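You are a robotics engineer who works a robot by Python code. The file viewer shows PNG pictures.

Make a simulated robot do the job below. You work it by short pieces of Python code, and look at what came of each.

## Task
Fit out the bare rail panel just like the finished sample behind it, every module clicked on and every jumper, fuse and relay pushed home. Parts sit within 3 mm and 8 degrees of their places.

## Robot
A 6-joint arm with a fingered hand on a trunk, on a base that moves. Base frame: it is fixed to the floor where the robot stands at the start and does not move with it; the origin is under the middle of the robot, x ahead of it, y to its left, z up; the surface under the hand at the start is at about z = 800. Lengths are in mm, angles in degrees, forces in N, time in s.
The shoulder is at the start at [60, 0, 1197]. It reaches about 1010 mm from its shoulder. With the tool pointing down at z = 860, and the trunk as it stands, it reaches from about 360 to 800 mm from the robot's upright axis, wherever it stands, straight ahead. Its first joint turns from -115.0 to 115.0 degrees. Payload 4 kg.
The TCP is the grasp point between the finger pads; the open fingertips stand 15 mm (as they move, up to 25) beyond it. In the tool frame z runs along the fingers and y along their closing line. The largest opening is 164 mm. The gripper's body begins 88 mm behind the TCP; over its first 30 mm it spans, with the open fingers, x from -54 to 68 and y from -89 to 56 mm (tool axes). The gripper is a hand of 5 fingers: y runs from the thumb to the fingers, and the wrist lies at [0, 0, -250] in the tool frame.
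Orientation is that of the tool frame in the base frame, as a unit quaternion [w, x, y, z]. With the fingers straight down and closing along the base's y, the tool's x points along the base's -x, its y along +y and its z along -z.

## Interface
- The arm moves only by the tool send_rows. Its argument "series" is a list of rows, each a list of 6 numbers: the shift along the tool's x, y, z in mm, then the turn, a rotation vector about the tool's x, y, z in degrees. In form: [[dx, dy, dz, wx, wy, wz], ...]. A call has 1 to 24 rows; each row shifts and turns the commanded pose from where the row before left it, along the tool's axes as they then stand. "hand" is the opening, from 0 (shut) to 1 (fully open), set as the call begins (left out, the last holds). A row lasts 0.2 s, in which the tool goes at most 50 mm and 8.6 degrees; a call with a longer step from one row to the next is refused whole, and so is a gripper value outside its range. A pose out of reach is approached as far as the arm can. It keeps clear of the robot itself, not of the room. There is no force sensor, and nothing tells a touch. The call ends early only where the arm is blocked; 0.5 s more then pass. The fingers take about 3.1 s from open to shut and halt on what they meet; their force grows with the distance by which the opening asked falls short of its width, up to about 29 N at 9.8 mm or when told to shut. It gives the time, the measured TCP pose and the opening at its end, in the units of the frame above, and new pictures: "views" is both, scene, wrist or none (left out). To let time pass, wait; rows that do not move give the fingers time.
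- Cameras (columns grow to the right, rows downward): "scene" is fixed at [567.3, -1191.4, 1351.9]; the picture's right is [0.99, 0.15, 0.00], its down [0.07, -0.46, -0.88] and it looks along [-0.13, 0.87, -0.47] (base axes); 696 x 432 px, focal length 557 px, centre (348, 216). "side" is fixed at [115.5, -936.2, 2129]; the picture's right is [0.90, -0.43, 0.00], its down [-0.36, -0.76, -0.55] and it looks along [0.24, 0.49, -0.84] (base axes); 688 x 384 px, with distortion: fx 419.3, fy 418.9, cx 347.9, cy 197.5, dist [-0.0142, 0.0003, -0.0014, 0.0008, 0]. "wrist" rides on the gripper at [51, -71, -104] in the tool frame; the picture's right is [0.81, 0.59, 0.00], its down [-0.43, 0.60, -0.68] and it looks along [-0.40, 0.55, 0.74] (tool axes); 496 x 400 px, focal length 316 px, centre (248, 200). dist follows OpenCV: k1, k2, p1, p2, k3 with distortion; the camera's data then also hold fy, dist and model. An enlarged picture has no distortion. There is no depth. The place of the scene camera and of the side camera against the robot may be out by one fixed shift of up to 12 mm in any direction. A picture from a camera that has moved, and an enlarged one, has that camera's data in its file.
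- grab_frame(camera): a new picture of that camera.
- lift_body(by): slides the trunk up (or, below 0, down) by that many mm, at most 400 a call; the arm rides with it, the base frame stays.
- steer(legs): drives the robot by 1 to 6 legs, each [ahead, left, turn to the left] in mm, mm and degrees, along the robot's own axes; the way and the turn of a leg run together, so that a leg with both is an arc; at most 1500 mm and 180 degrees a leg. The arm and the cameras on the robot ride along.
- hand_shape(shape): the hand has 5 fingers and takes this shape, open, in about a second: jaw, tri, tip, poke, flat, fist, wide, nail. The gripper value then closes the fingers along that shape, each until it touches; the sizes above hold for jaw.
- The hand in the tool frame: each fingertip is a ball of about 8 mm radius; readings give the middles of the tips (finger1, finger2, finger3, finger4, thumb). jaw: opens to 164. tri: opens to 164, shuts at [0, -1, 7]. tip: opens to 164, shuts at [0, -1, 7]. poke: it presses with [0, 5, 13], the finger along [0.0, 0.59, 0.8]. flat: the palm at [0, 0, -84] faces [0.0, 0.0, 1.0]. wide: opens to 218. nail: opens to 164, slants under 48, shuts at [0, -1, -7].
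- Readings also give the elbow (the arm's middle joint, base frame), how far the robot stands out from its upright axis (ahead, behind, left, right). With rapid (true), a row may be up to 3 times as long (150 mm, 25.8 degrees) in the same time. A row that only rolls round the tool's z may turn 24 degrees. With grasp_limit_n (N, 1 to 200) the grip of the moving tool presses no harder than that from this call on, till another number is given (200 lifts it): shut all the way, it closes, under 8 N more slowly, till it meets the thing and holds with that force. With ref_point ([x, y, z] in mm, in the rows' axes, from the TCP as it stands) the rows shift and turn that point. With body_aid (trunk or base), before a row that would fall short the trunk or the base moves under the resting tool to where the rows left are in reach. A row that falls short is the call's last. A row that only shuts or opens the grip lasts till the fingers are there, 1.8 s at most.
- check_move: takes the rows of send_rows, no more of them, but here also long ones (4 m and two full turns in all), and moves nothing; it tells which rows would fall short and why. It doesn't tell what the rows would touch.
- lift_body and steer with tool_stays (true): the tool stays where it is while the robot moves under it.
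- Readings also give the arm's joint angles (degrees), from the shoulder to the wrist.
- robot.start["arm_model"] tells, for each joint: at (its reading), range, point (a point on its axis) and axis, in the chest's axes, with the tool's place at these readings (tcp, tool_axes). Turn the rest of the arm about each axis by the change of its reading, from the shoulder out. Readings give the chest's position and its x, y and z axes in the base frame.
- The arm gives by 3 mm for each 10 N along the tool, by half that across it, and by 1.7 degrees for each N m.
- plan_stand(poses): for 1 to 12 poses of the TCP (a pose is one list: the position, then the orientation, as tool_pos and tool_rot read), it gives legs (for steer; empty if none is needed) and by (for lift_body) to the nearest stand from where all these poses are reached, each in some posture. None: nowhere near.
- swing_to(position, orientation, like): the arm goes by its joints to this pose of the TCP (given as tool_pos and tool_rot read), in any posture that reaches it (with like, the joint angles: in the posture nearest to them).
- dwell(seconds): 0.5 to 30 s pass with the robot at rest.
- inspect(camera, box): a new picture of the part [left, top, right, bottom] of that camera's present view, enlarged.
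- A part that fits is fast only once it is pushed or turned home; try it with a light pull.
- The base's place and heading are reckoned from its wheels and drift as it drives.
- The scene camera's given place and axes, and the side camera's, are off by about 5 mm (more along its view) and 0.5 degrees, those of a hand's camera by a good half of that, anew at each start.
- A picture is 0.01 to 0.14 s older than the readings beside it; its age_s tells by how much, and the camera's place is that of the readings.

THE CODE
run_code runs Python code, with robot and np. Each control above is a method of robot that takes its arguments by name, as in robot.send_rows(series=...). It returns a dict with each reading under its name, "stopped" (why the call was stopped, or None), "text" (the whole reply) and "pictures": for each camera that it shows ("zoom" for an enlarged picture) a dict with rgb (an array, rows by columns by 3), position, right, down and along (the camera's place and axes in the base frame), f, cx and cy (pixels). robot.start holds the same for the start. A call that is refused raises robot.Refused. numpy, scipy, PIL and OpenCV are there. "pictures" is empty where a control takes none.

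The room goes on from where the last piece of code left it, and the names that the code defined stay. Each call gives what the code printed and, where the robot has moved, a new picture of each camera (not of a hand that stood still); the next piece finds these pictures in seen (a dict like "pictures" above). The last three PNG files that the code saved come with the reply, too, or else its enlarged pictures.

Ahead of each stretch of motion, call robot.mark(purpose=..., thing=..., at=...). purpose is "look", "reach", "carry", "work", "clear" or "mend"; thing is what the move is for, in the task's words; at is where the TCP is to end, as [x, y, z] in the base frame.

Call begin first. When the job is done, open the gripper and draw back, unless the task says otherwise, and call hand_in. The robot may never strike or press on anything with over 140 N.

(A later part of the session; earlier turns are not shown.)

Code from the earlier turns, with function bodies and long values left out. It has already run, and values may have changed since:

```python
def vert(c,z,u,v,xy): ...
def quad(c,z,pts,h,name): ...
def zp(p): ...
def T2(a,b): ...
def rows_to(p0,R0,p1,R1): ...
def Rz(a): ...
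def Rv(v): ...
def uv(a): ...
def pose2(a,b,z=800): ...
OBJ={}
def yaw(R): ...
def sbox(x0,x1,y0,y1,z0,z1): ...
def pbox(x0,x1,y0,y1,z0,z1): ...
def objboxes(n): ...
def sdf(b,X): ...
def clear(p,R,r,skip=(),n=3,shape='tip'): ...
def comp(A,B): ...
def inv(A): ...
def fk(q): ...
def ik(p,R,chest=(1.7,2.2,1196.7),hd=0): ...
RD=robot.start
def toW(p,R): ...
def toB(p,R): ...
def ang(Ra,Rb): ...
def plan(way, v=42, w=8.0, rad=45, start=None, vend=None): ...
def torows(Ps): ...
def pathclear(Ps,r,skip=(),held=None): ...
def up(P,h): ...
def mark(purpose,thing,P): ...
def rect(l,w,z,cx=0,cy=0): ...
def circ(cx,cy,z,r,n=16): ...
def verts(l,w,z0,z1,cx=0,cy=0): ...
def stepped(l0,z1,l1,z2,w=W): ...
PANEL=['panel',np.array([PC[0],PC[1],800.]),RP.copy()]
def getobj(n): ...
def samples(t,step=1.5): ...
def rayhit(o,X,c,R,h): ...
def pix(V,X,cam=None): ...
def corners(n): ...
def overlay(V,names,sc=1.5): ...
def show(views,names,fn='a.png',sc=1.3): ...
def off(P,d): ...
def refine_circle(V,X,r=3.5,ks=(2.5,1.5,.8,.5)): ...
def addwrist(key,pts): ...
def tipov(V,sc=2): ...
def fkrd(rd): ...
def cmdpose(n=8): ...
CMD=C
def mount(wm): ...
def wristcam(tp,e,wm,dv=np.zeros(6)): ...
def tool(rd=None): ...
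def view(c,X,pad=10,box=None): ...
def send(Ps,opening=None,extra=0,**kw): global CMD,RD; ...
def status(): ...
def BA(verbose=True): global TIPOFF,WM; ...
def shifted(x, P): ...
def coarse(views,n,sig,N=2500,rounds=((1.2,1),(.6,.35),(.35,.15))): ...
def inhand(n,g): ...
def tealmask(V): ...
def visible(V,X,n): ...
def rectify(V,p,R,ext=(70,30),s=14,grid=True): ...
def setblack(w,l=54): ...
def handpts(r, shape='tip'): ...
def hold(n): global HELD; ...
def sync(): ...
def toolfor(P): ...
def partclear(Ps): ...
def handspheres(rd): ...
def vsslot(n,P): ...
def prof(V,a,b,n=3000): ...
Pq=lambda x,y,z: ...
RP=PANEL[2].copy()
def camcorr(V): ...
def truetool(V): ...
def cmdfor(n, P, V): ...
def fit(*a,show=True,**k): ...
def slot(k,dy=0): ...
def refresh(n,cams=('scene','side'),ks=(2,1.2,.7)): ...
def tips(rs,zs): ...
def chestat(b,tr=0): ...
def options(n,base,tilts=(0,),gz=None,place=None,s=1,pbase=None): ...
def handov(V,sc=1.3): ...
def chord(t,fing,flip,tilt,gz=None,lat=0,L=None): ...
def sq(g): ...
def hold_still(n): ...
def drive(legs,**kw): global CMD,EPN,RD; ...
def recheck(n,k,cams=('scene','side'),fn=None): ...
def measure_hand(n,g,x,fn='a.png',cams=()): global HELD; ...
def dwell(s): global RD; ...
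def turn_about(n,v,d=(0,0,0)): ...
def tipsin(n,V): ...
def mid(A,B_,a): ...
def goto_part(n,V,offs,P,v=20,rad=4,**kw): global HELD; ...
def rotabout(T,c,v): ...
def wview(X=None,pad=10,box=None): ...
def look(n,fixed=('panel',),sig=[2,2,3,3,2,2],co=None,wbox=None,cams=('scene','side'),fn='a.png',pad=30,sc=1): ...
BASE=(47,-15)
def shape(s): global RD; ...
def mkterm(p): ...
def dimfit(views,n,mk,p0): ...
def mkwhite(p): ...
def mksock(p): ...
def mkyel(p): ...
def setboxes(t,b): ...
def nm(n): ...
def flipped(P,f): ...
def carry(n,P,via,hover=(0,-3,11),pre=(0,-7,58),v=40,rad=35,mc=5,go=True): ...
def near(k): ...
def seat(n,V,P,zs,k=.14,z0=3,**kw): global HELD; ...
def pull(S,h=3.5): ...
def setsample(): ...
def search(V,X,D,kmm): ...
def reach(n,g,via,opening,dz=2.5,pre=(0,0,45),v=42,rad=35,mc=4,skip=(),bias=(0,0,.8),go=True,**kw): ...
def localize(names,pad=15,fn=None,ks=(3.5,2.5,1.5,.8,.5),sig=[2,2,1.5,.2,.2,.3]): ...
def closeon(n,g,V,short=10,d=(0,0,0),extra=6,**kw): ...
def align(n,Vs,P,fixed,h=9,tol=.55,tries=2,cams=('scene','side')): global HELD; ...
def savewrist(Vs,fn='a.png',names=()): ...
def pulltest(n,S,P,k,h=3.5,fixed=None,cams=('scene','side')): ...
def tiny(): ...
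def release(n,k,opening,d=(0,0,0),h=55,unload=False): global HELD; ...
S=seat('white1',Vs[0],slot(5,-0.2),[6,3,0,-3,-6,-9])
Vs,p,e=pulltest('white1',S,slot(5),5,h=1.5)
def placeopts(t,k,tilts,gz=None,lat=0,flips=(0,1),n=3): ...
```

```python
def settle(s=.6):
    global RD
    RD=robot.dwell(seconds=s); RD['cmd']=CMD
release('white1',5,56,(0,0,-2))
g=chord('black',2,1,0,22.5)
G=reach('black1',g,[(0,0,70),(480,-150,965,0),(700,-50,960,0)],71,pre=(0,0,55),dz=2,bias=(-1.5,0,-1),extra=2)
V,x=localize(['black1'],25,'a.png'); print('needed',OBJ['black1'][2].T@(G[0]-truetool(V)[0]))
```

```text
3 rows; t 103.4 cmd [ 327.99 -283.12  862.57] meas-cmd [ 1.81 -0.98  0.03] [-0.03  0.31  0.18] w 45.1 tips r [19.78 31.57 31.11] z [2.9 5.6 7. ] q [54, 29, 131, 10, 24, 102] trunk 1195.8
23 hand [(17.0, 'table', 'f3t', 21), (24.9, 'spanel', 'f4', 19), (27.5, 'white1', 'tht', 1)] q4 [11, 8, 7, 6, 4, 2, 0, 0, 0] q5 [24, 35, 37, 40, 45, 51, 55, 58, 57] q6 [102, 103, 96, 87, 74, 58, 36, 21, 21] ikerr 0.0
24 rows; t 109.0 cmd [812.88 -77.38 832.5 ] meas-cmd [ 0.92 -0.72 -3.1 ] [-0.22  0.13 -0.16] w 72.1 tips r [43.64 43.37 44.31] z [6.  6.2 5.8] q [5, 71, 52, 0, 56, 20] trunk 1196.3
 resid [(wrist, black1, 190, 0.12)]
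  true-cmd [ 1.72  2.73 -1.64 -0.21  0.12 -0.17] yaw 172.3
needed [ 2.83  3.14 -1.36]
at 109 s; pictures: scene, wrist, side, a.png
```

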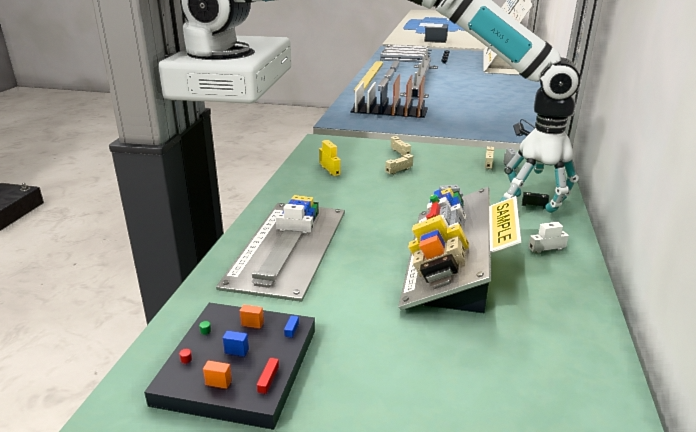

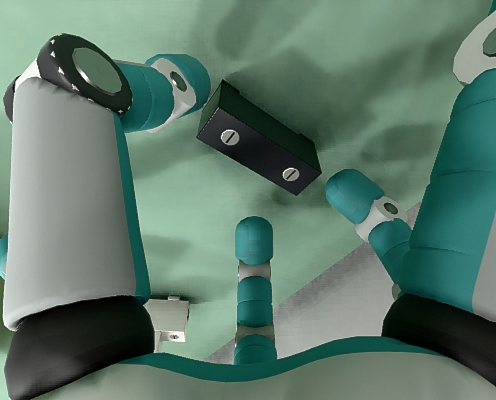

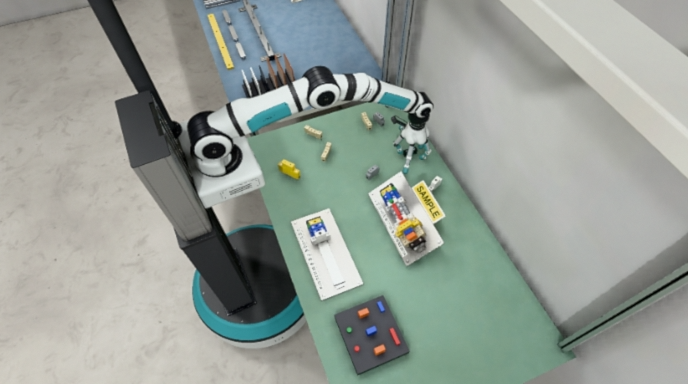

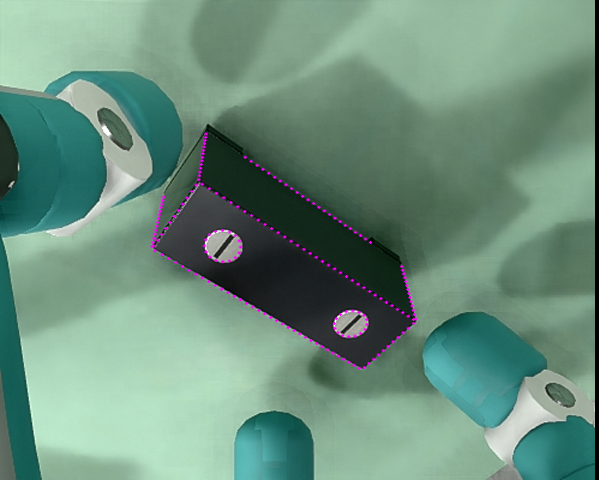

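```python
def flipobj(n): OBJ[n][2]=OBJ[n][2]@Rz(180)
flipobj('black1'); g=chord('black',2,0,0,22.5)
closeon('black1',g,V,d=(0,0,0))
Vs=measure_hand('black1',g,x,fn='b.png'); tipsin('black1',Vs[0])
```

```text
corr [-2.8  -3.14 -1.36]
1 rows; t 109.7 cmd [809.68 -80.12 831.14] meas-cmd [ 1.22 -1.48 -1.14] [0.24 0.27 0.13] w 72.1 tips r [43.64 43.37 44.31] z [6.  6.2 5.8] q [5, 71, 52, 0, 56, 19] trunk 1196.3
7 rows; t 111.8 cmd [809.68 -80.12 831.14] meas-cmd [ 1.22 -1.28 -1.24] [0.18 0.36 0.13] w 51.9 tips r [35.49 21.44 31.5 ] z [6.3 2.1 4.6] q [5, 71, 52, 0, 56, 19] trunk 1196.3
 resid [(wrist, black1, 158, 0.06)]
  in hand vs plan: shift [ 2.14 -0.62 -0.19] turn [-2.72  1.21 -0.76]
  tips in part [[-2.6, 84.4, 29.0], [32.3, -1.8, 24.0], [11.5, -27.5, 26.5], [-57.3, -87.8, 19.4], [-32.2, -1.5, 24.3]]
at 112 s; pictures: scene, wrist, side, b.png
```

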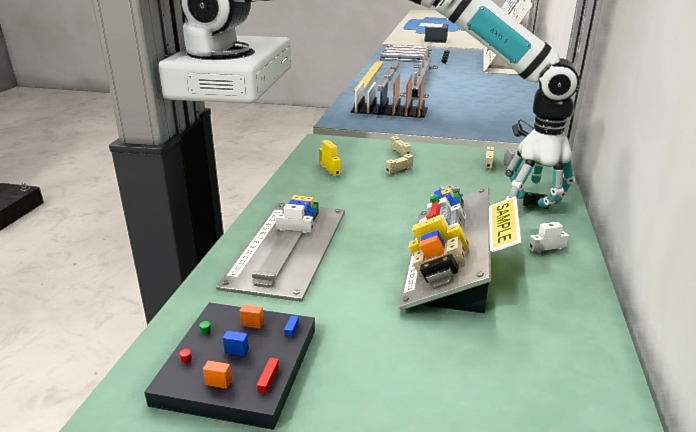

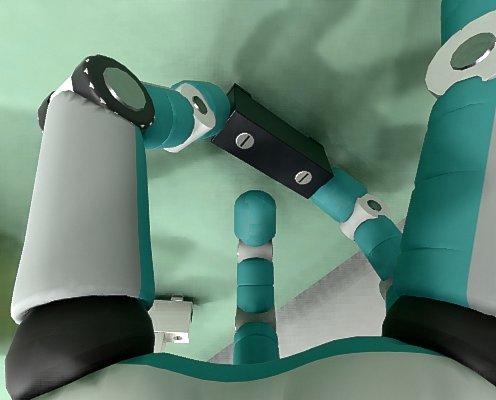

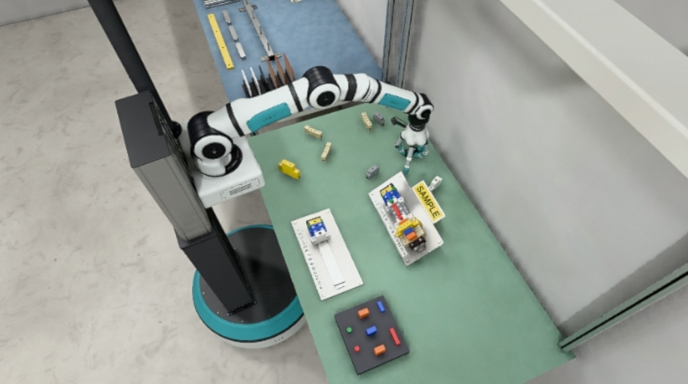

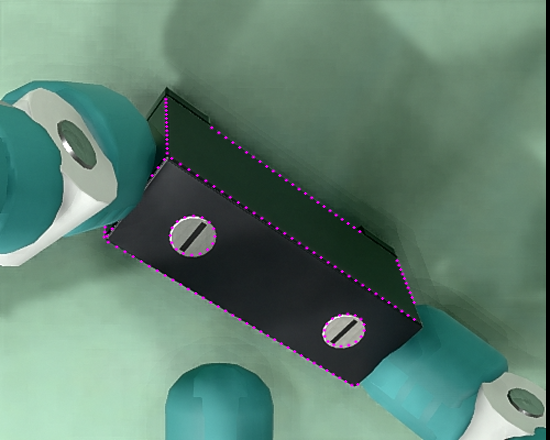

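```python
carry('black1',slot(14),[(-5,5,110),(620,-90,965,0),(400,-300,950,0)],hover=(0,3.5,12),pre=(0,6,50)); settle()
Vs=look('black1',fixed=near(14),co=[1.5,1.5,1.5,2,1.5,2]); vsslot('black1',slot(14)); tipsin('black1',Vs[0])
```

```text
23 hand [(13.4, 'stopN', 'f3t', 21), (16.5, 'tray', 'f4', 21), (22.5, 'rail', 'f3t', 21)] part [(4.5, 'rail', 22), (4.6, 'stopN', 22), (11.9, 'panel', 22)] q5 [56, 58, 43, 36, 34, 33, 30] q6 [20, 20, 14, -5, -28, -47, -49] ikerr 0.0
22 rows; t 117.3 cmd [ 314.63 -443.1   849.04] meas-cmd [ 0.67  1.1  -0.44] [-0.08  0.08 -0.11] w 49.0 tips r [35.   24.56 33.2 ] z [6.5 4.1 6.6] q [65, 40, 111, 4, 29, -49] trunk 1197.1
  fit [('wr', 'bla', 160, 0.12), ('wr', 'pan', 134, 0.1), ('wr', 'bla', 161, 0.09), ('wr', 'pan', 57, 0.08), ('sc', 'bla', 90, 0.1), ('sc', 'pan', 112, 0.22), ('si', 'pan', 81, 0.15)] true-cmd [ 2.69  2.23  1.22  0.13 -0.1   0.03]
   black1 vs place [ 0.05  6.18 10.19] [ 0.65 -1.57  0.79]
  tips in part [[-1.0, 82.5, 29.0], [32.2, -1.6, 24.6], [12.5, -31.1, 25.9], [-56.9, -86.8, 22.9], [-33.1, -0.5, 24.8]]
at 118 s; pictures: scene, wrist, side, a.png
```

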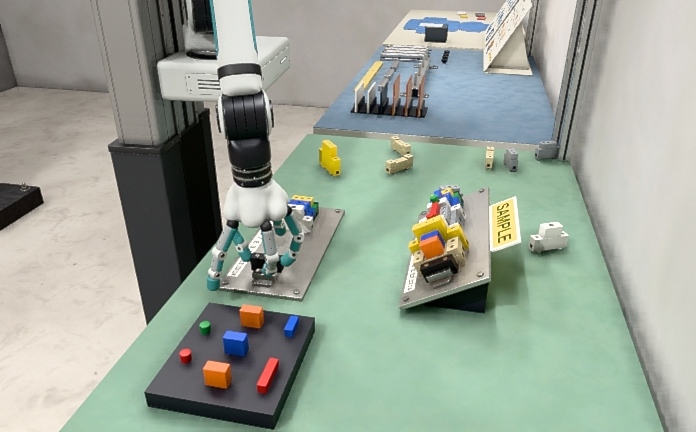

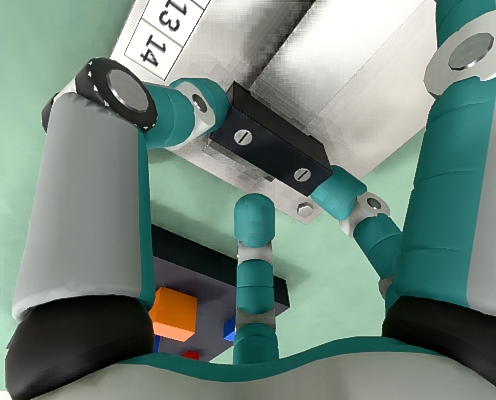

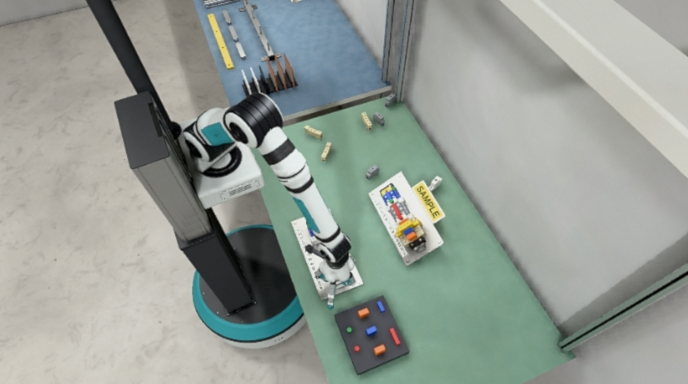

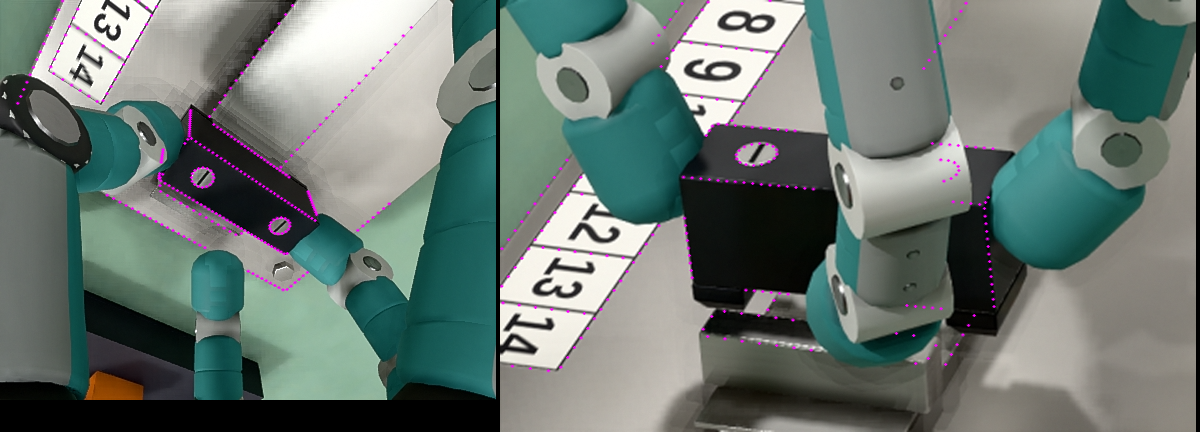

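```python
def finish(n,Vs,k,dy=0,zs=(6,3,0,-3,-6,-9),fixed=None,fn='a.png',cams=('scene','side'),h=9):
    P=slot(k,dy); fixed=fixed or near(k); mark('work',nm(n),toolfor(P))
    Vs,p,e=align(n,Vs,P,fixed,tries=1,cams=cams,h=h); assert max(abs(p[:2]))<1.6 and max(abs(e))<2.5 and abs(p[2]-h)<2
    S=seat(n,Vs[0],P,zs); Vs=look(n,fixed=fixed,co=[1,1.5,2,3,2,2],fn=fn,cams=cams); p,e=vsslot(n,slot(k)); tipsin(n,Vs[0]); return S,Vs,p,e
S,Vs,p,e=finish('black1',Vs,14,-.3)
```

```text
2 rows; t 118.6 cmd [ 314.87 -449.25  848.04] meas-cmd [1.03 0.95 0.46] [-0.04  0.07 -0.11] w 49.0 tips r [35.   24.56 33.2 ] z [6.5 4.1 6.6] q [65, 41, 110, 1, 30, -44] trunk 1197.1
  fit [('wr', 'bla', 160, 0.12), ('wr', 'pan', 120, 0.09), ('wr', 'bla', 159, 0.09), ('wr', 'pan', 48, 0.05), ('sc', 'bla', 81, 0.08), ('sc', 'pan', 95, 0.22), ('si', 'pan', 73, 0.15)] true-cmd [ 2.51  1.71  0.48  0.02 -0.02 -0.09]
   black1 vs place [-0.15 -0.65  8.24] [-0.24 -0.03 -0.12]
8 rows; t 120.7 cmd [ 315.04 -448.36  830.75] meas-cmd [ 0.66 -0.34  1.95] [ 0.12  0.06 -0.14] w 50.2 tips r [35.48 24.19 31.1 ] z [5.8 3.1 6. ] q [65, 43, 108, 1, 29, -45] trunk 1197.1
  fit [('wr', 'bla', 167, 0.11), ('wr', 'pan', 113, 0.08), ('wr', 'bla', 172, 0.08), ('wr', 'pan', 42, 0.07), ('sc', 'bla', 97, 0.11), ('sc', 'pan', 93, 0.22), ('si', 'pan', 72, 0.15)] true-cmd [ 2.23  1.28  3.35  0.06 -0.01 -0.1 ]
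   black1 vs place [-0.03 -0.03  2.9 ] [ 3.57 -0.17  0.51]
  tips in part [[-0.5, 83.2, 15.1], [32.3, -0.6, 16.2], [12.8, -29.4, 19.7], [-57.9, -85.6, 19.3], [-31.4, -0.5, 16.5]]
at 121 s; pictures: scene, wrist, side, a.png
```

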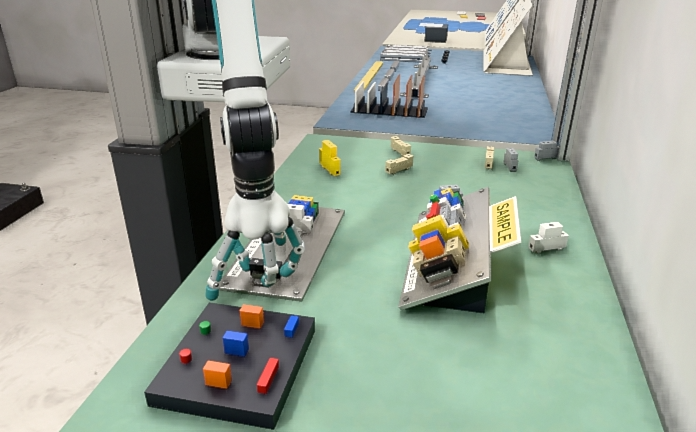

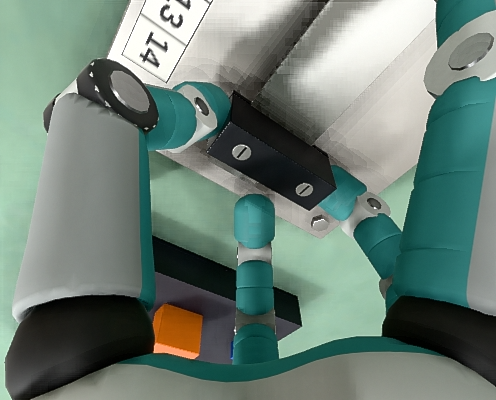

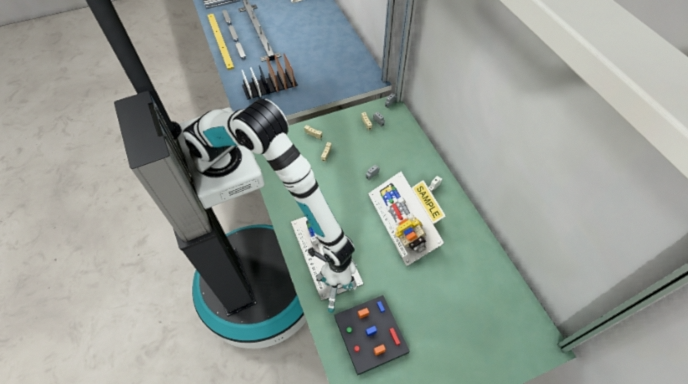

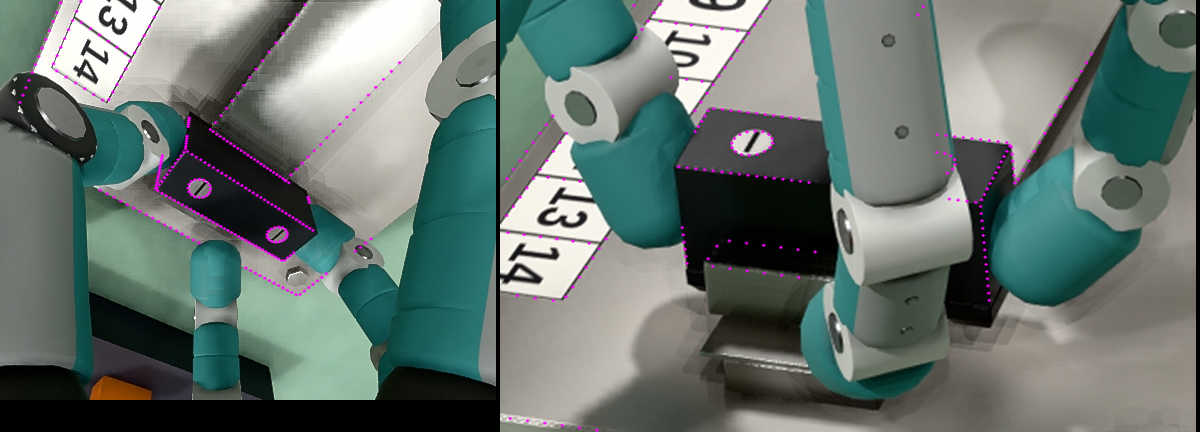

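```python
T=tool(); send([T,off(T,RP@[0,.5,1.5])],opening=41,extra=5,grasp_limit_n=26); print(RD['fingertips'])
T=tool(); send([T]+[off(T,RP@[0,.5,-z]) for z in(2.5,5,7)]); OBJ['black1'][1][2]-=1.5
Vs=look('black1',fixed=near(14),co=[1,1.5,2,4,2,2]); vsslot('black1',slot(14)); tipsin('black1',Vs[0])
```

```text
6 rows; t 122.1 cmd [ 315.07 -447.86  832.25] meas-cmd [-0.67 -0.44  0.75] [ 0.19 -0.03 -0.14] w 46.8 tips r [35.96 16.46 29.3 ] z [6.  0.1 6. ] q [65, 43, 109, 1, 29, -45] trunk 1197.1
[[89.0, -28.5, 5.4], [19.2, 30.4, 6.0], [-10.1, 13.0, 0.1], [-89.4, -29.1, 5.3], [0.0, -29.3, 6.0]]
3 rows; t 123.1 cmd [ 315.1  -447.36  825.25] meas-cmd [-0.5   0.16  5.05] [ 0.12  0.07 -0.3 ] w 47.6 tips r [34.98 15.97 29.3 ] z [5.6 0.  6. ] q [65, 44, 108, 1, 29, -45] trunk 1198.1
  fit [('wr', 'bla', 158, 0.14), ('wr', 'pan', 124, 0.11), ('wr', 'bla', 159, 0.07), ('wr', 'pan', 53, 0.06), ('sc', 'bla', 98, 0.1), ('sc', 'pan', 91, 0.23), ('si', 'pan', 76, 0.15)] true-cmd [ 1.51  0.44  5.75  0.22  0.07 -0.22]
   black1 vs place [-0.05 -0.04  0.7 ] [3.94 0.34 0.19]
  tips in part [[-1.5, 83.4, 13.9], [31.3, -1.5, 15.8], [8.6, -21.3, 21.9], [-58.4, -85.7, 18.3], [-30.4, -0.8, 15.4]]
at 123 s; pictures: scene, wrist, side, a.png
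```

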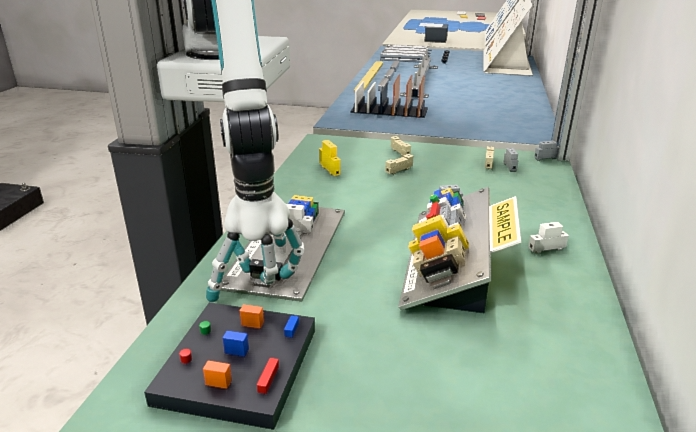

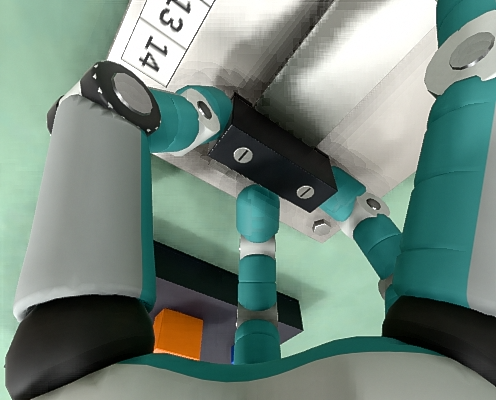

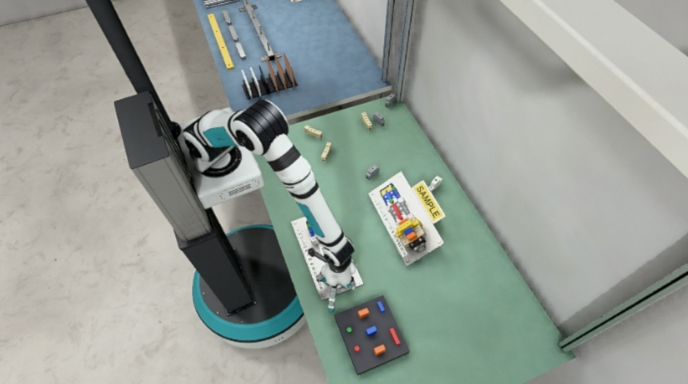

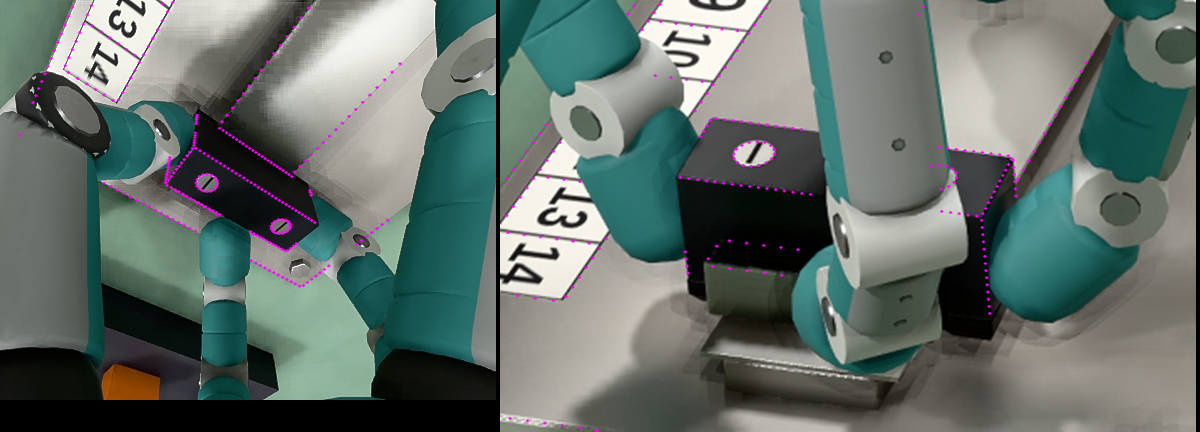

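```python
T=tool(); send([T,off(T,RP@[0,1.3,-.5]),off(T,RP@[0,2.6,-1.5])])
turn_about('black1',[-2,0,0],[0,.6,-.3])
Vs=look('black1',fixed=near(14),co=[1,1,1,3,1,1]); vsslot('black1',slot(14)); tipsin('black1',Vs[0])
```

```text
2 rows; t 123.7 cmd [ 315.26 -444.77  823.75] meas-cmd [-0.46 -2.03  6.25] [ 0.03  0.   -0.23] w 47.9 tips r [34.98 16.35 30.4 ] z [5.6 0.1 6. ] q [65, 44, 109, 1, 29, -44] trunk 1198.2
  fit [('wr', 'bla', 159, 0.13), ('wr', 'pan', 123, 0.09), ('wr', 'bla', 159, 0.08), ('wr', 'pan', 51, 0.04), ('sc', 'bla', 99, 0.1), ('sc', 'pan', 93, 0.21), ('si', 'pan', 77, 0.15)] true-cmd [ 1.57 -1.83  6.91  0.12 -0.01 -0.22]
   black1 vs place [-0.04 -0.08  0.48] [ 3.25 -0.03  0.23]
  tips in part [[-1.2, 83.6, 14.6], [31.6, -1.4, 15.4], [8.2, -22.4, 21.4], [-58.2, -85.5, 17.5], [-31.1, -0.1, 15.4]]
at 124 s; pictures: scene, wrist, side, a.png
```

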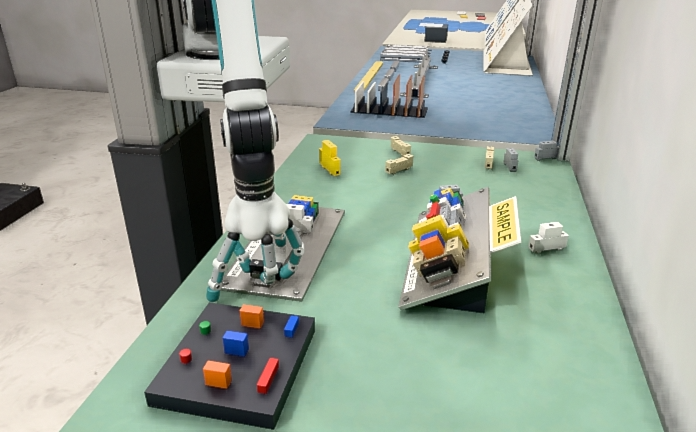

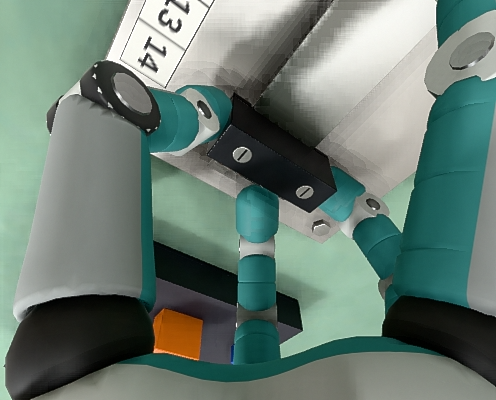

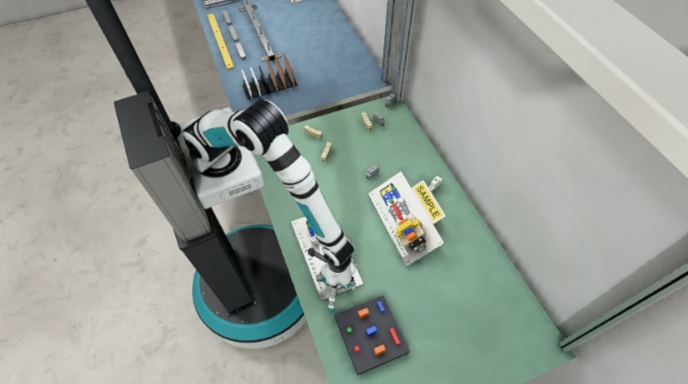

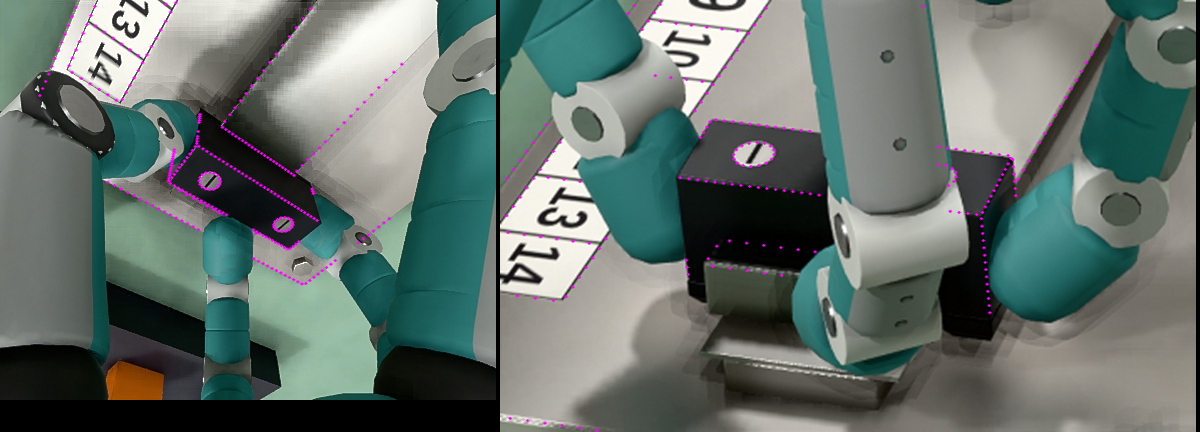

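```python
T=tool(); T1=off(T,RP@[0,-.5,2.5]); send([T,T1,T1,T1],grasp_limit_n=15); print(RD['fingertips'])
turn_about('black1',[-1.5,0,0],[0,.4,0])
Vs=look('black1',fixed=near(14),co=[1,1,1,3,1,1],fn=None); vsslot('black1',slot(14)); tipsin('black1',Vs[0]); tiny()
```

```text
3 rows; t 124.7 cmd [ 315.23 -445.26  826.25] meas-cmd [ 0.17 -1.04  4.15] [-0.13  0.03 -0.23] w 47.0 tips r [34.98 17.   30.4 ] z [5.6 1.  6. ] q [65, 44, 109, 1, 28, -44] trunk 1197.2
[[89.0, -28.5, 5.4], [18.8, 29.5, 5.6], [-9.5, 14.1, 1.0], [-89.4, -29.1, 5.3], [0.2, -30.4, 6.0]]
  fit [('wr', 'bla', 155, 0.18), ('wr', 'pan', 125, 0.09), ('wr', 'bla', 162, 0.11), ('wr', 'pan', 49, 0.05), ('sc', 'bla', 95, 0.1), ('sc', 'pan', 93, 0.22), ('si', 'pan', 76, 0.15)] true-cmd [ 1.9  -0.81  4.69  0.01  0.03 -0.24]
   black1 vs place [-0.03 -0.14  0.23] [ 1.08 -0.13  0.07]
  tips in part [[-1.1, 83.5, 18.1], [31.9, -1.3, 15.8], [8.5, -23.4, 20.1], [-57.7, -85.6, 15.1], [-30.8, -0.1, 16.0]]
at 125 s; pictures: scene, wrist, side, z.png
```

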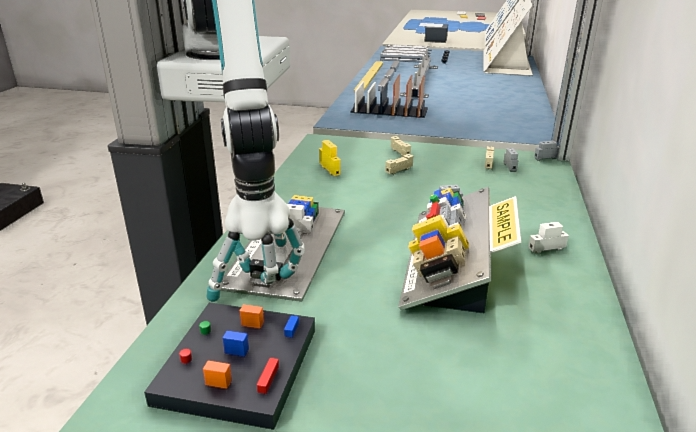

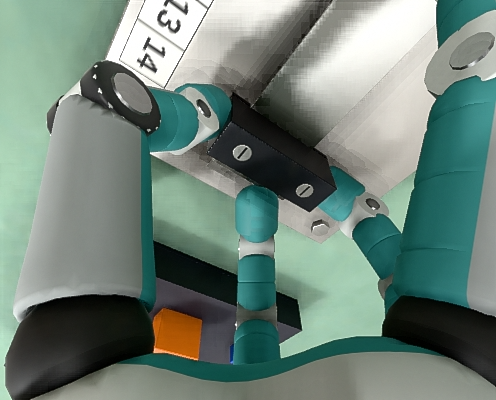

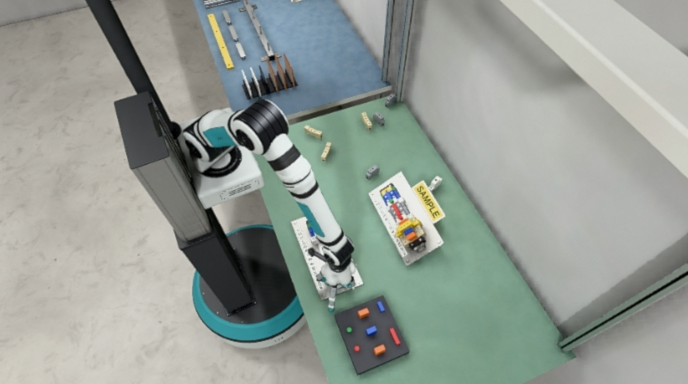

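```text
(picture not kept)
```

```python
T=tool(); send([T,off(T,RP@[0,-1,3]),off(T,RP@[0,-2,6.5])])
Vs=look('black1',fixed=near(14),co=[1,1,1.5,2,1,1],fn=None); p,e=vsslot('black1',slot(14)); assert p[2]<.6
release('black1',14,68,(0,0,-.5))
placeopts('sock',13,(2,),28,flips=(1,))
g=chord('sock',3,1,2,28)
G=reach('beige2',g,[(0,0,70),(430,-150,950,0)],98,dz=2,bias=(-1,0,-1),extra=2)
V,x=localize(['beige2'],25,'a.png'); print('needed',OBJ['beige2'][2].T@(G[0]-truetool(V)[0])); recheck('black1',14); recheck('white1',5)
```

```text
2 rows; t 125.4 cmd [ 315.11 -447.26  832.75] meas-cmd [ 0.39  1.76 -1.15] [ 0.06  0.16 -0.23] w 46.0 tips r [34.98 16.65 30.4 ] z [5.6 0.6 6. ] q [65, 43, 109, 1, 29, -44] trunk 1196.4
  fit [('wr', 'bla', 158, 0.18), ('wr', 'pan', 129, 0.08), ('wr', 'bla', 164, 0.13), ('wr', 'pan', 43, 0.08), ('sc', 'bla', 94, 0.14), ('sc', 'pan', 82, 0.23), ('si', 'pan', 76, 0.15)] true-cmd [ 1.72  1.2  -0.33  0.16 -0.   -0.18]
   black1 vs place [-0.07 -0.08  0.18] [ 0.71 -0.24  0.1 ]
3 rows; t 127.1 cmd [ 315.11 -447.26  832.25] meas-cmd [-0.11  1.56  0.35] [ 0.32  0.19 -0.23] w 69.4 tips r [41.8  40.89 42.  ] z [6.3 5.4 5.9] q [65, 43, 109, 1, 29, -44] trunk 1196.0
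 place 13 fing 2 s -1 tilt 2 sq [(11.1, 'black1', 'tht'), (13.4, 'rail', 'f3t'), (16.9, 'panel', 'tht')] open [(16.3, 'rail', 'f3t'), (17.6, 'black1', 'f2t')] (array([ 61.,  38., 120.,  -3.,  21., 144.]), 0.0)
 place 13 fing 3 s -1 tilt 2 sq [(10.8, 'black1', 'tht'), (13.4, 'rail', 'f2t'), (16.9, 'panel', 'tht')] open [(16.4, 'rail', 'f2t'), (17.6, 'black1', 'tht')] (array([ 61.,  38., 120.,  -3.,  21., -72.]), 0.0)
19 hand [(20.3, 'table', 'f2t', 17), (21.5, 'beige1', 'f2t', 17), (23.9, 'black1', 'f2t', 1)] q4 [1, 1, 1, 0, -1, -4, -6, -6] q5 [29, 35, 30, 29, 25, 22, 17, 17] q6 [-45, -46, -51, -51, -48, -46, -44, -44] ikerr 0.0
20 rows; t 131.8 cmd [497.73  87.3  837.46] meas-cmd [ 0.57  2.4  -1.46] [ 0.    0.13 -0.1 ] w 97.1 tips r [56.89 56.27 56.5 ] z [6.6 5.7 6.1] q [-15, 35, 126, -5, 16, -44] trunk 1196.2
 resid [(wrist, beige2, 234, 0.16)]
  true-cmd [-0.96  2.01  0.57  0.06  0.04  0.01] yaw 47.2
needed [-1.51 -1.34 -3.57]
 resid [(scene, black1, 166, 0.11), (side, black1, 167, 0.11)]
   black1 vs place [-0.16  0.39 -0.15] [-0.49 -0.17 -0.11]
 resid [(scene, white1, 301, 0.15), (side, white1, 301, 0.14)]
   white1 vs place [-0.17 -0.02 -0.14] [-0.02  0.08  0.63]
at 132 s; pictures: scene, wrist, side, a.png
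```

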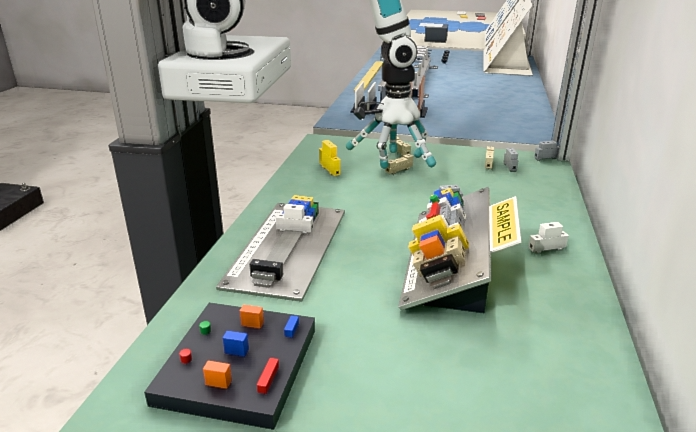

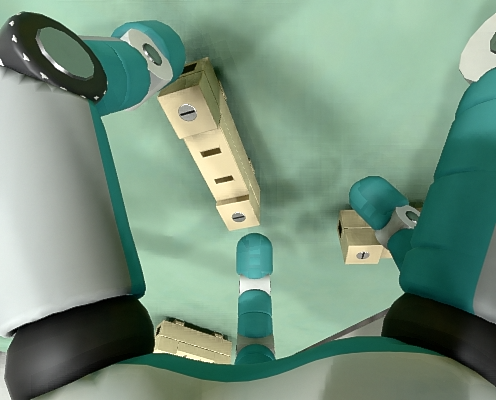

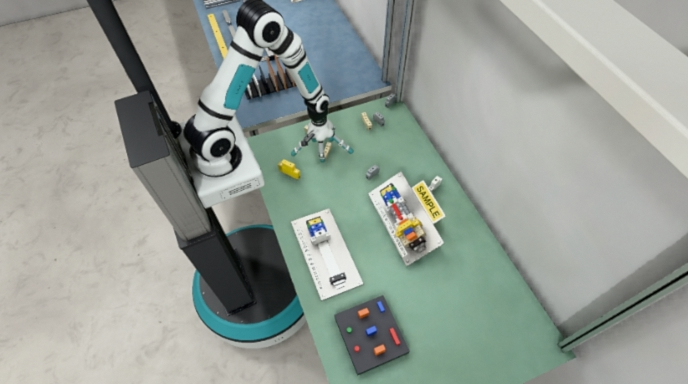

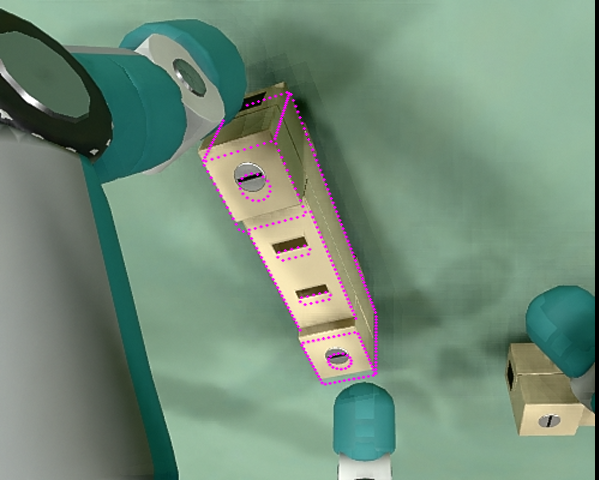

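```python
def localize(names,pad=15,fn=None,ks=(1.5,1,.7,.5),sig=[2,2,1.5,.2,.2,.3]):
    n=names[0]; X=np.vstack([corners(n) for n in names]); V=wview(X,pad); p0=OBJ[n][1].copy(); ry=0 if OBJ[n][0]=='fuse' else 1.5
    coarse([V],n,[3,3,1.5,0,0,ry],N=3000); d=OBJ[n][1]-p0; OBJ[n][1]=p0; V['cam']=(V['cam'][0]-d,V['cam'][1]); V['hand']=(V['hand'][0]-d,V['hand'][1])
    fit([V],{n:[0,0,0,0,0,ry]},names[1:],camsig=sig,ks=ks,show='r'); x=camcorr(V); print('  true-cmd',x,'yaw',round(yaw(OBJ[n][2]),1))
    if fn: show([V],names,fn,1.1)
    return V,x
V,x=localize(['beige2'],25,'a.png'); print('needed',OBJ['beige2'][2].T@(G[0]-truetool(V)[0]))
```

```text
resid [(wrist, beige2, 299, 0.11)]
  true-cmd [0.61 3.86 0.83 0.03 0.05 0.01] yaw 47.2
needed [-3.92 -1.44 -3.83]
at 132 s; pictures: a.png
```

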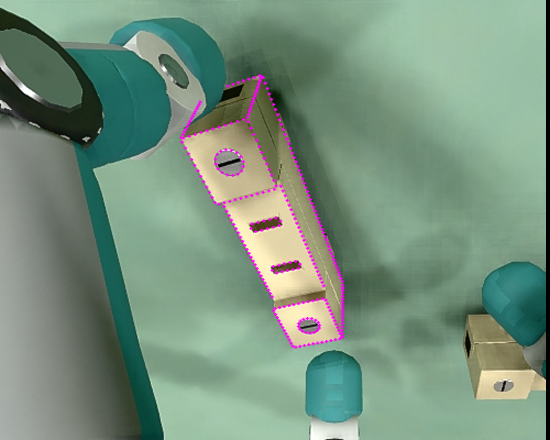

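```python
closeon('beige2',g,V,short=14,d=(0,0,-.5),grasp_limit_n=24); print(RD['fingertips'])
Vs=measure_hand('beige2',g,x,fn='b.png'); tipsin('beige2',Vs[0])
```

```text
corr [-3.81 -1.44 -4.33]
1 rows; t 132.4 cmd [496.2   83.52 833.13] meas-cmd [ 1.7   1.48 -0.43] [ 0.04  0.16 -0.28] w 97.1 tips r [56.89 56.27 56.5 ] z [6.6 5.7 6.1] q [-14, 36, 126, -6, 16, -44] trunk 1196.2
7 rows; t 134.9 cmd [496.2   83.52 833.13] meas-cmd [1.6  1.48 0.07] [-0.07  0.19 -0.28] w 72.3 tips r [34.84 48.45 43.7 ] z [4.3 7.2 5.8] q [-14, 36, 127, -6, 16, -44] trunk 1196.2
[[100.0, -32.4, -0.3], [19.9, 28.6, 4.3], [-26.6, 40.5, 7.2], [-89.4, -28.8, 5.6], [-0.2, -43.7, 5.8]]
 resid [(wrist, beige2, 277, 0.09)]
  in hand vs plan: shift [ 2.8   2.96 -0.2 ] turn [0.05 0.1  0.26]
  tips in part [[-64.1, 97.9, 31.8], [18.4, 40.1, 29.4], [43.9, -0.7, 28.0], [-2.9, -81.5, 32.4], [-44.3, -1.1, 29.3]]
at 135 s; pictures: scene, wrist, side, b.png
```

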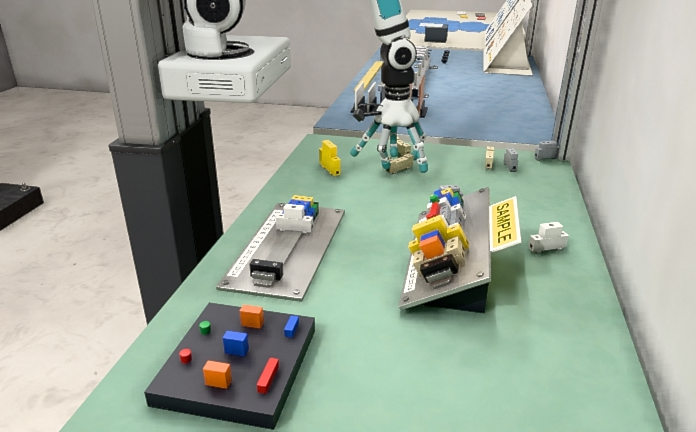

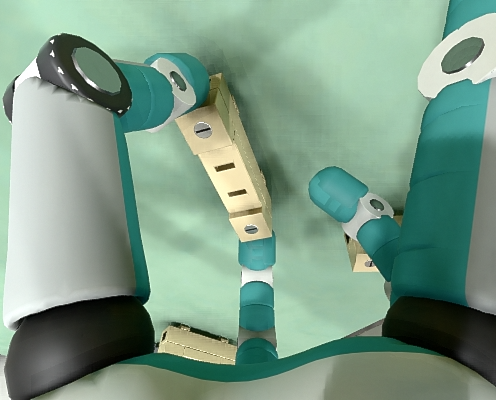

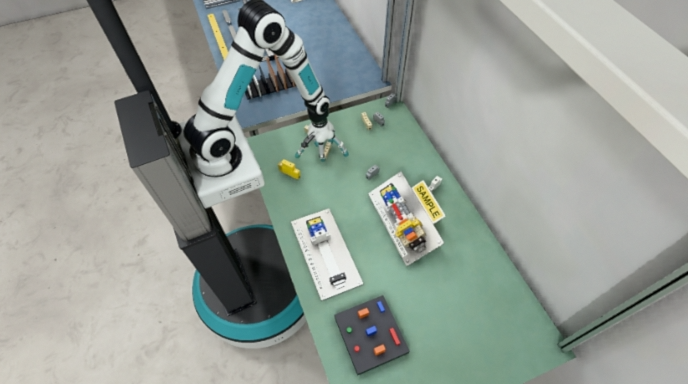

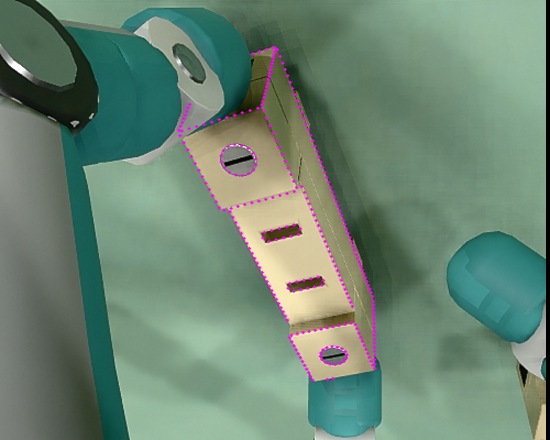

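```python
RB=np.array([2.3,1.3,.8])
carry('beige2',slot(13),[(0,0,75),(440,-200,935,0)],hover=(0,3.5,12),pre=(0,7,52)); settle()
Vs=look('beige2',fixed=near(13),co=[2,2,1.5,2,1.5,2]); vsslot('beige2',slot(13)); tipsin('beige2',Vs[0])
```

```text
19 hand [(12.0, 'black1', 'f3t', 17), (26.0, 'rail', 'f2t', 17), (32.2, 'panel', 'f3t', 17)] part [(2.5, 'black1', 18), (5.2, 'rail', 18), (12.6, 'panel', 18)] q5 [16, 24, 25, 26, 25, 22] q6 [-44, -49, -58, -67, -73, -73] ikerr 0.0
18 rows; t 139.5 cmd [ 316.79 -402.81  855.25] meas-cmd [1.31 4.51 0.95] [0.24 0.07 0.22] w 72.3 tips r [34.84 48.71 43.7 ] z [4.3 6.4 5.8] q [61, 35, 121, -2, 21, -73] trunk 1196.8
  fit [('wr', 'bei', 281, 0.11), ('wr', 'pan', 193, 0.1), ('wr', 'bei', 273, 0.12), ('wr', 'pan', 98, 0.11), ('sc', 'bei', 174, 0.11), ('sc', 'pan', 119, 0.2), ('si', 'bei', 201, 0.19), ('si', 'pan', 101, 0.16)] true-cmd [ 3.1   4.11  1.23  0.11 -0.16  0.21]
   beige2 vs place [ 0.37  5.78 12.54] [ 0.03 -0.01 -0.42]
  tips in part [[-64.8, 97.8, 31.7], [18.3, 40.9, 29.4], [44.2, -0.5, 28.8], [-1.7, -80.9, 32.1], [-44.0, -1.0, 29.0]]
at 140 s; pictures: scene, wrist, side, a.png
```

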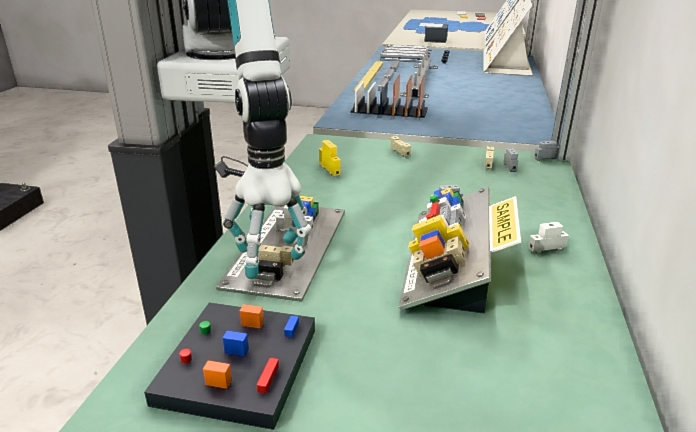

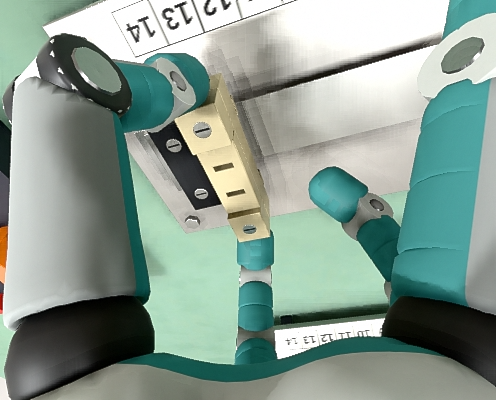

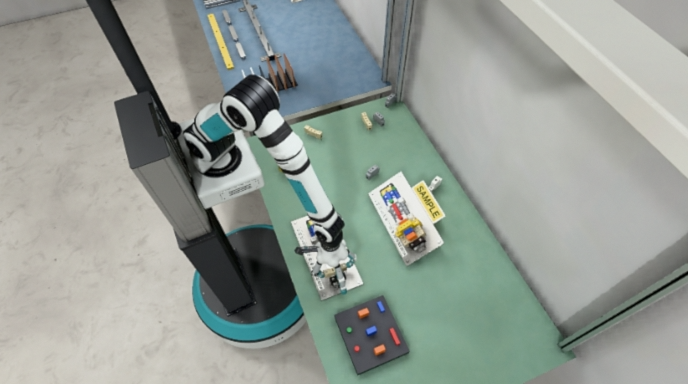

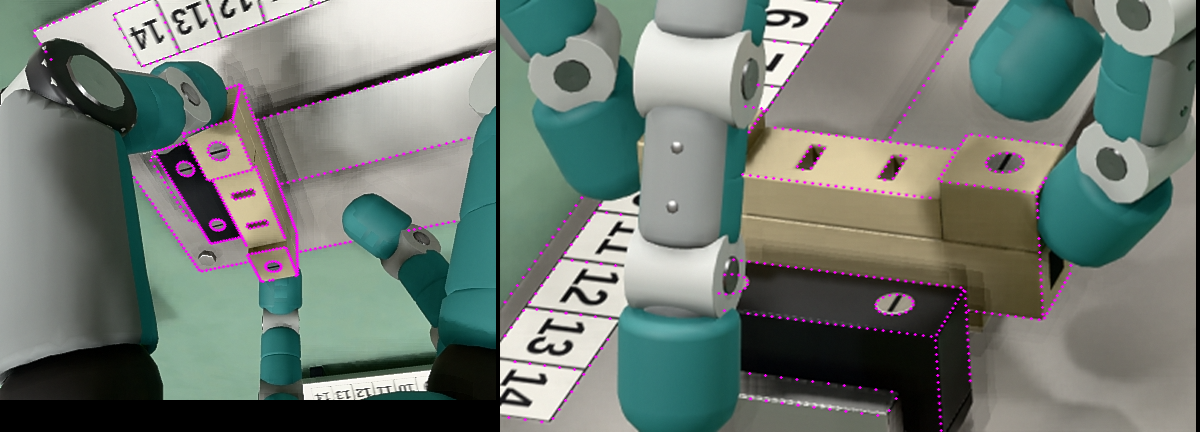

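```python
PANEL[1]=PANEL[1]+PANEL[2]@[0,.3,0]
S,Vs,p,e=finish('beige2',Vs,13,0)
```

```text
2 rows; t 140.8 cmd [ 315.94 -408.28  851.72] meas-cmd [ 0.66  2.18 -1.42] [ 0.27  0.05 -0.2 ] w 72.3 tips r [34.84 48.54 43.7 ] z [4.3 6.9 5.8] q [61, 36, 120, -2, 21, -74] trunk 1196.8
  fit [('wr', 'bei', 195, 0.34), ('wr', 'pan', 149, 0.08), ('wr', 'bei', 153, 0.25), ('wr', 'pan', 74, 0.06), ('sc', 'bei', 170, 0.12), ('sc', 'pan', 120, 0.09), ('si', 'bei', 186, 0.13), ('si', 'pan', 125, 0.14)] true-cmd [ 1.65  0.23 -0.02  0.16 -0.2  -0.2 ]
   beige2 vs place [-1.33  0.08  7.75] [1.15 0.   0.02]
8 rows; t 142.9 cmd [ 317.26 -408.31  834.78] meas-cmd [1.44 1.11 4.32] [-0.34  0.33 -0.45] w 72.4 tips r [32.86 46.96 44.7 ] z [3.4 5.3 5.7] q [61, 38, 120, -6, 19, -69] trunk 1196.9
  fit [('wr', 'bei', 267, 0.11), ('wr', 'pan', 169, 0.18), ('wr', 'bei', 265, 0.1), ('wr', 'pan', 98, 0.19), ('sc', 'bei', 175, 0.22), ('sc', 'pan', 98, 0.09), ('si', 'bei', 181, 0.21), ('si', 'pan', 112, 0.14)] true-cmd [ 2.65  2.35  4.76 -0.38 -0.01 -0.4 ]
   beige2 vs place [ 0.16 -0.33 -0.46] [ 1.38 -0.43  0.24]
  tips in part [[-62.6, 97.8, 23.5], [17.6, 38.7, 24.5], [43.3, -1.7, 26.0], [-2.1, -81.6, 32.9], [-44.1, -1.7, 26.1]]
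at 143 s; pictures: scene, wrist, side, a.png
```

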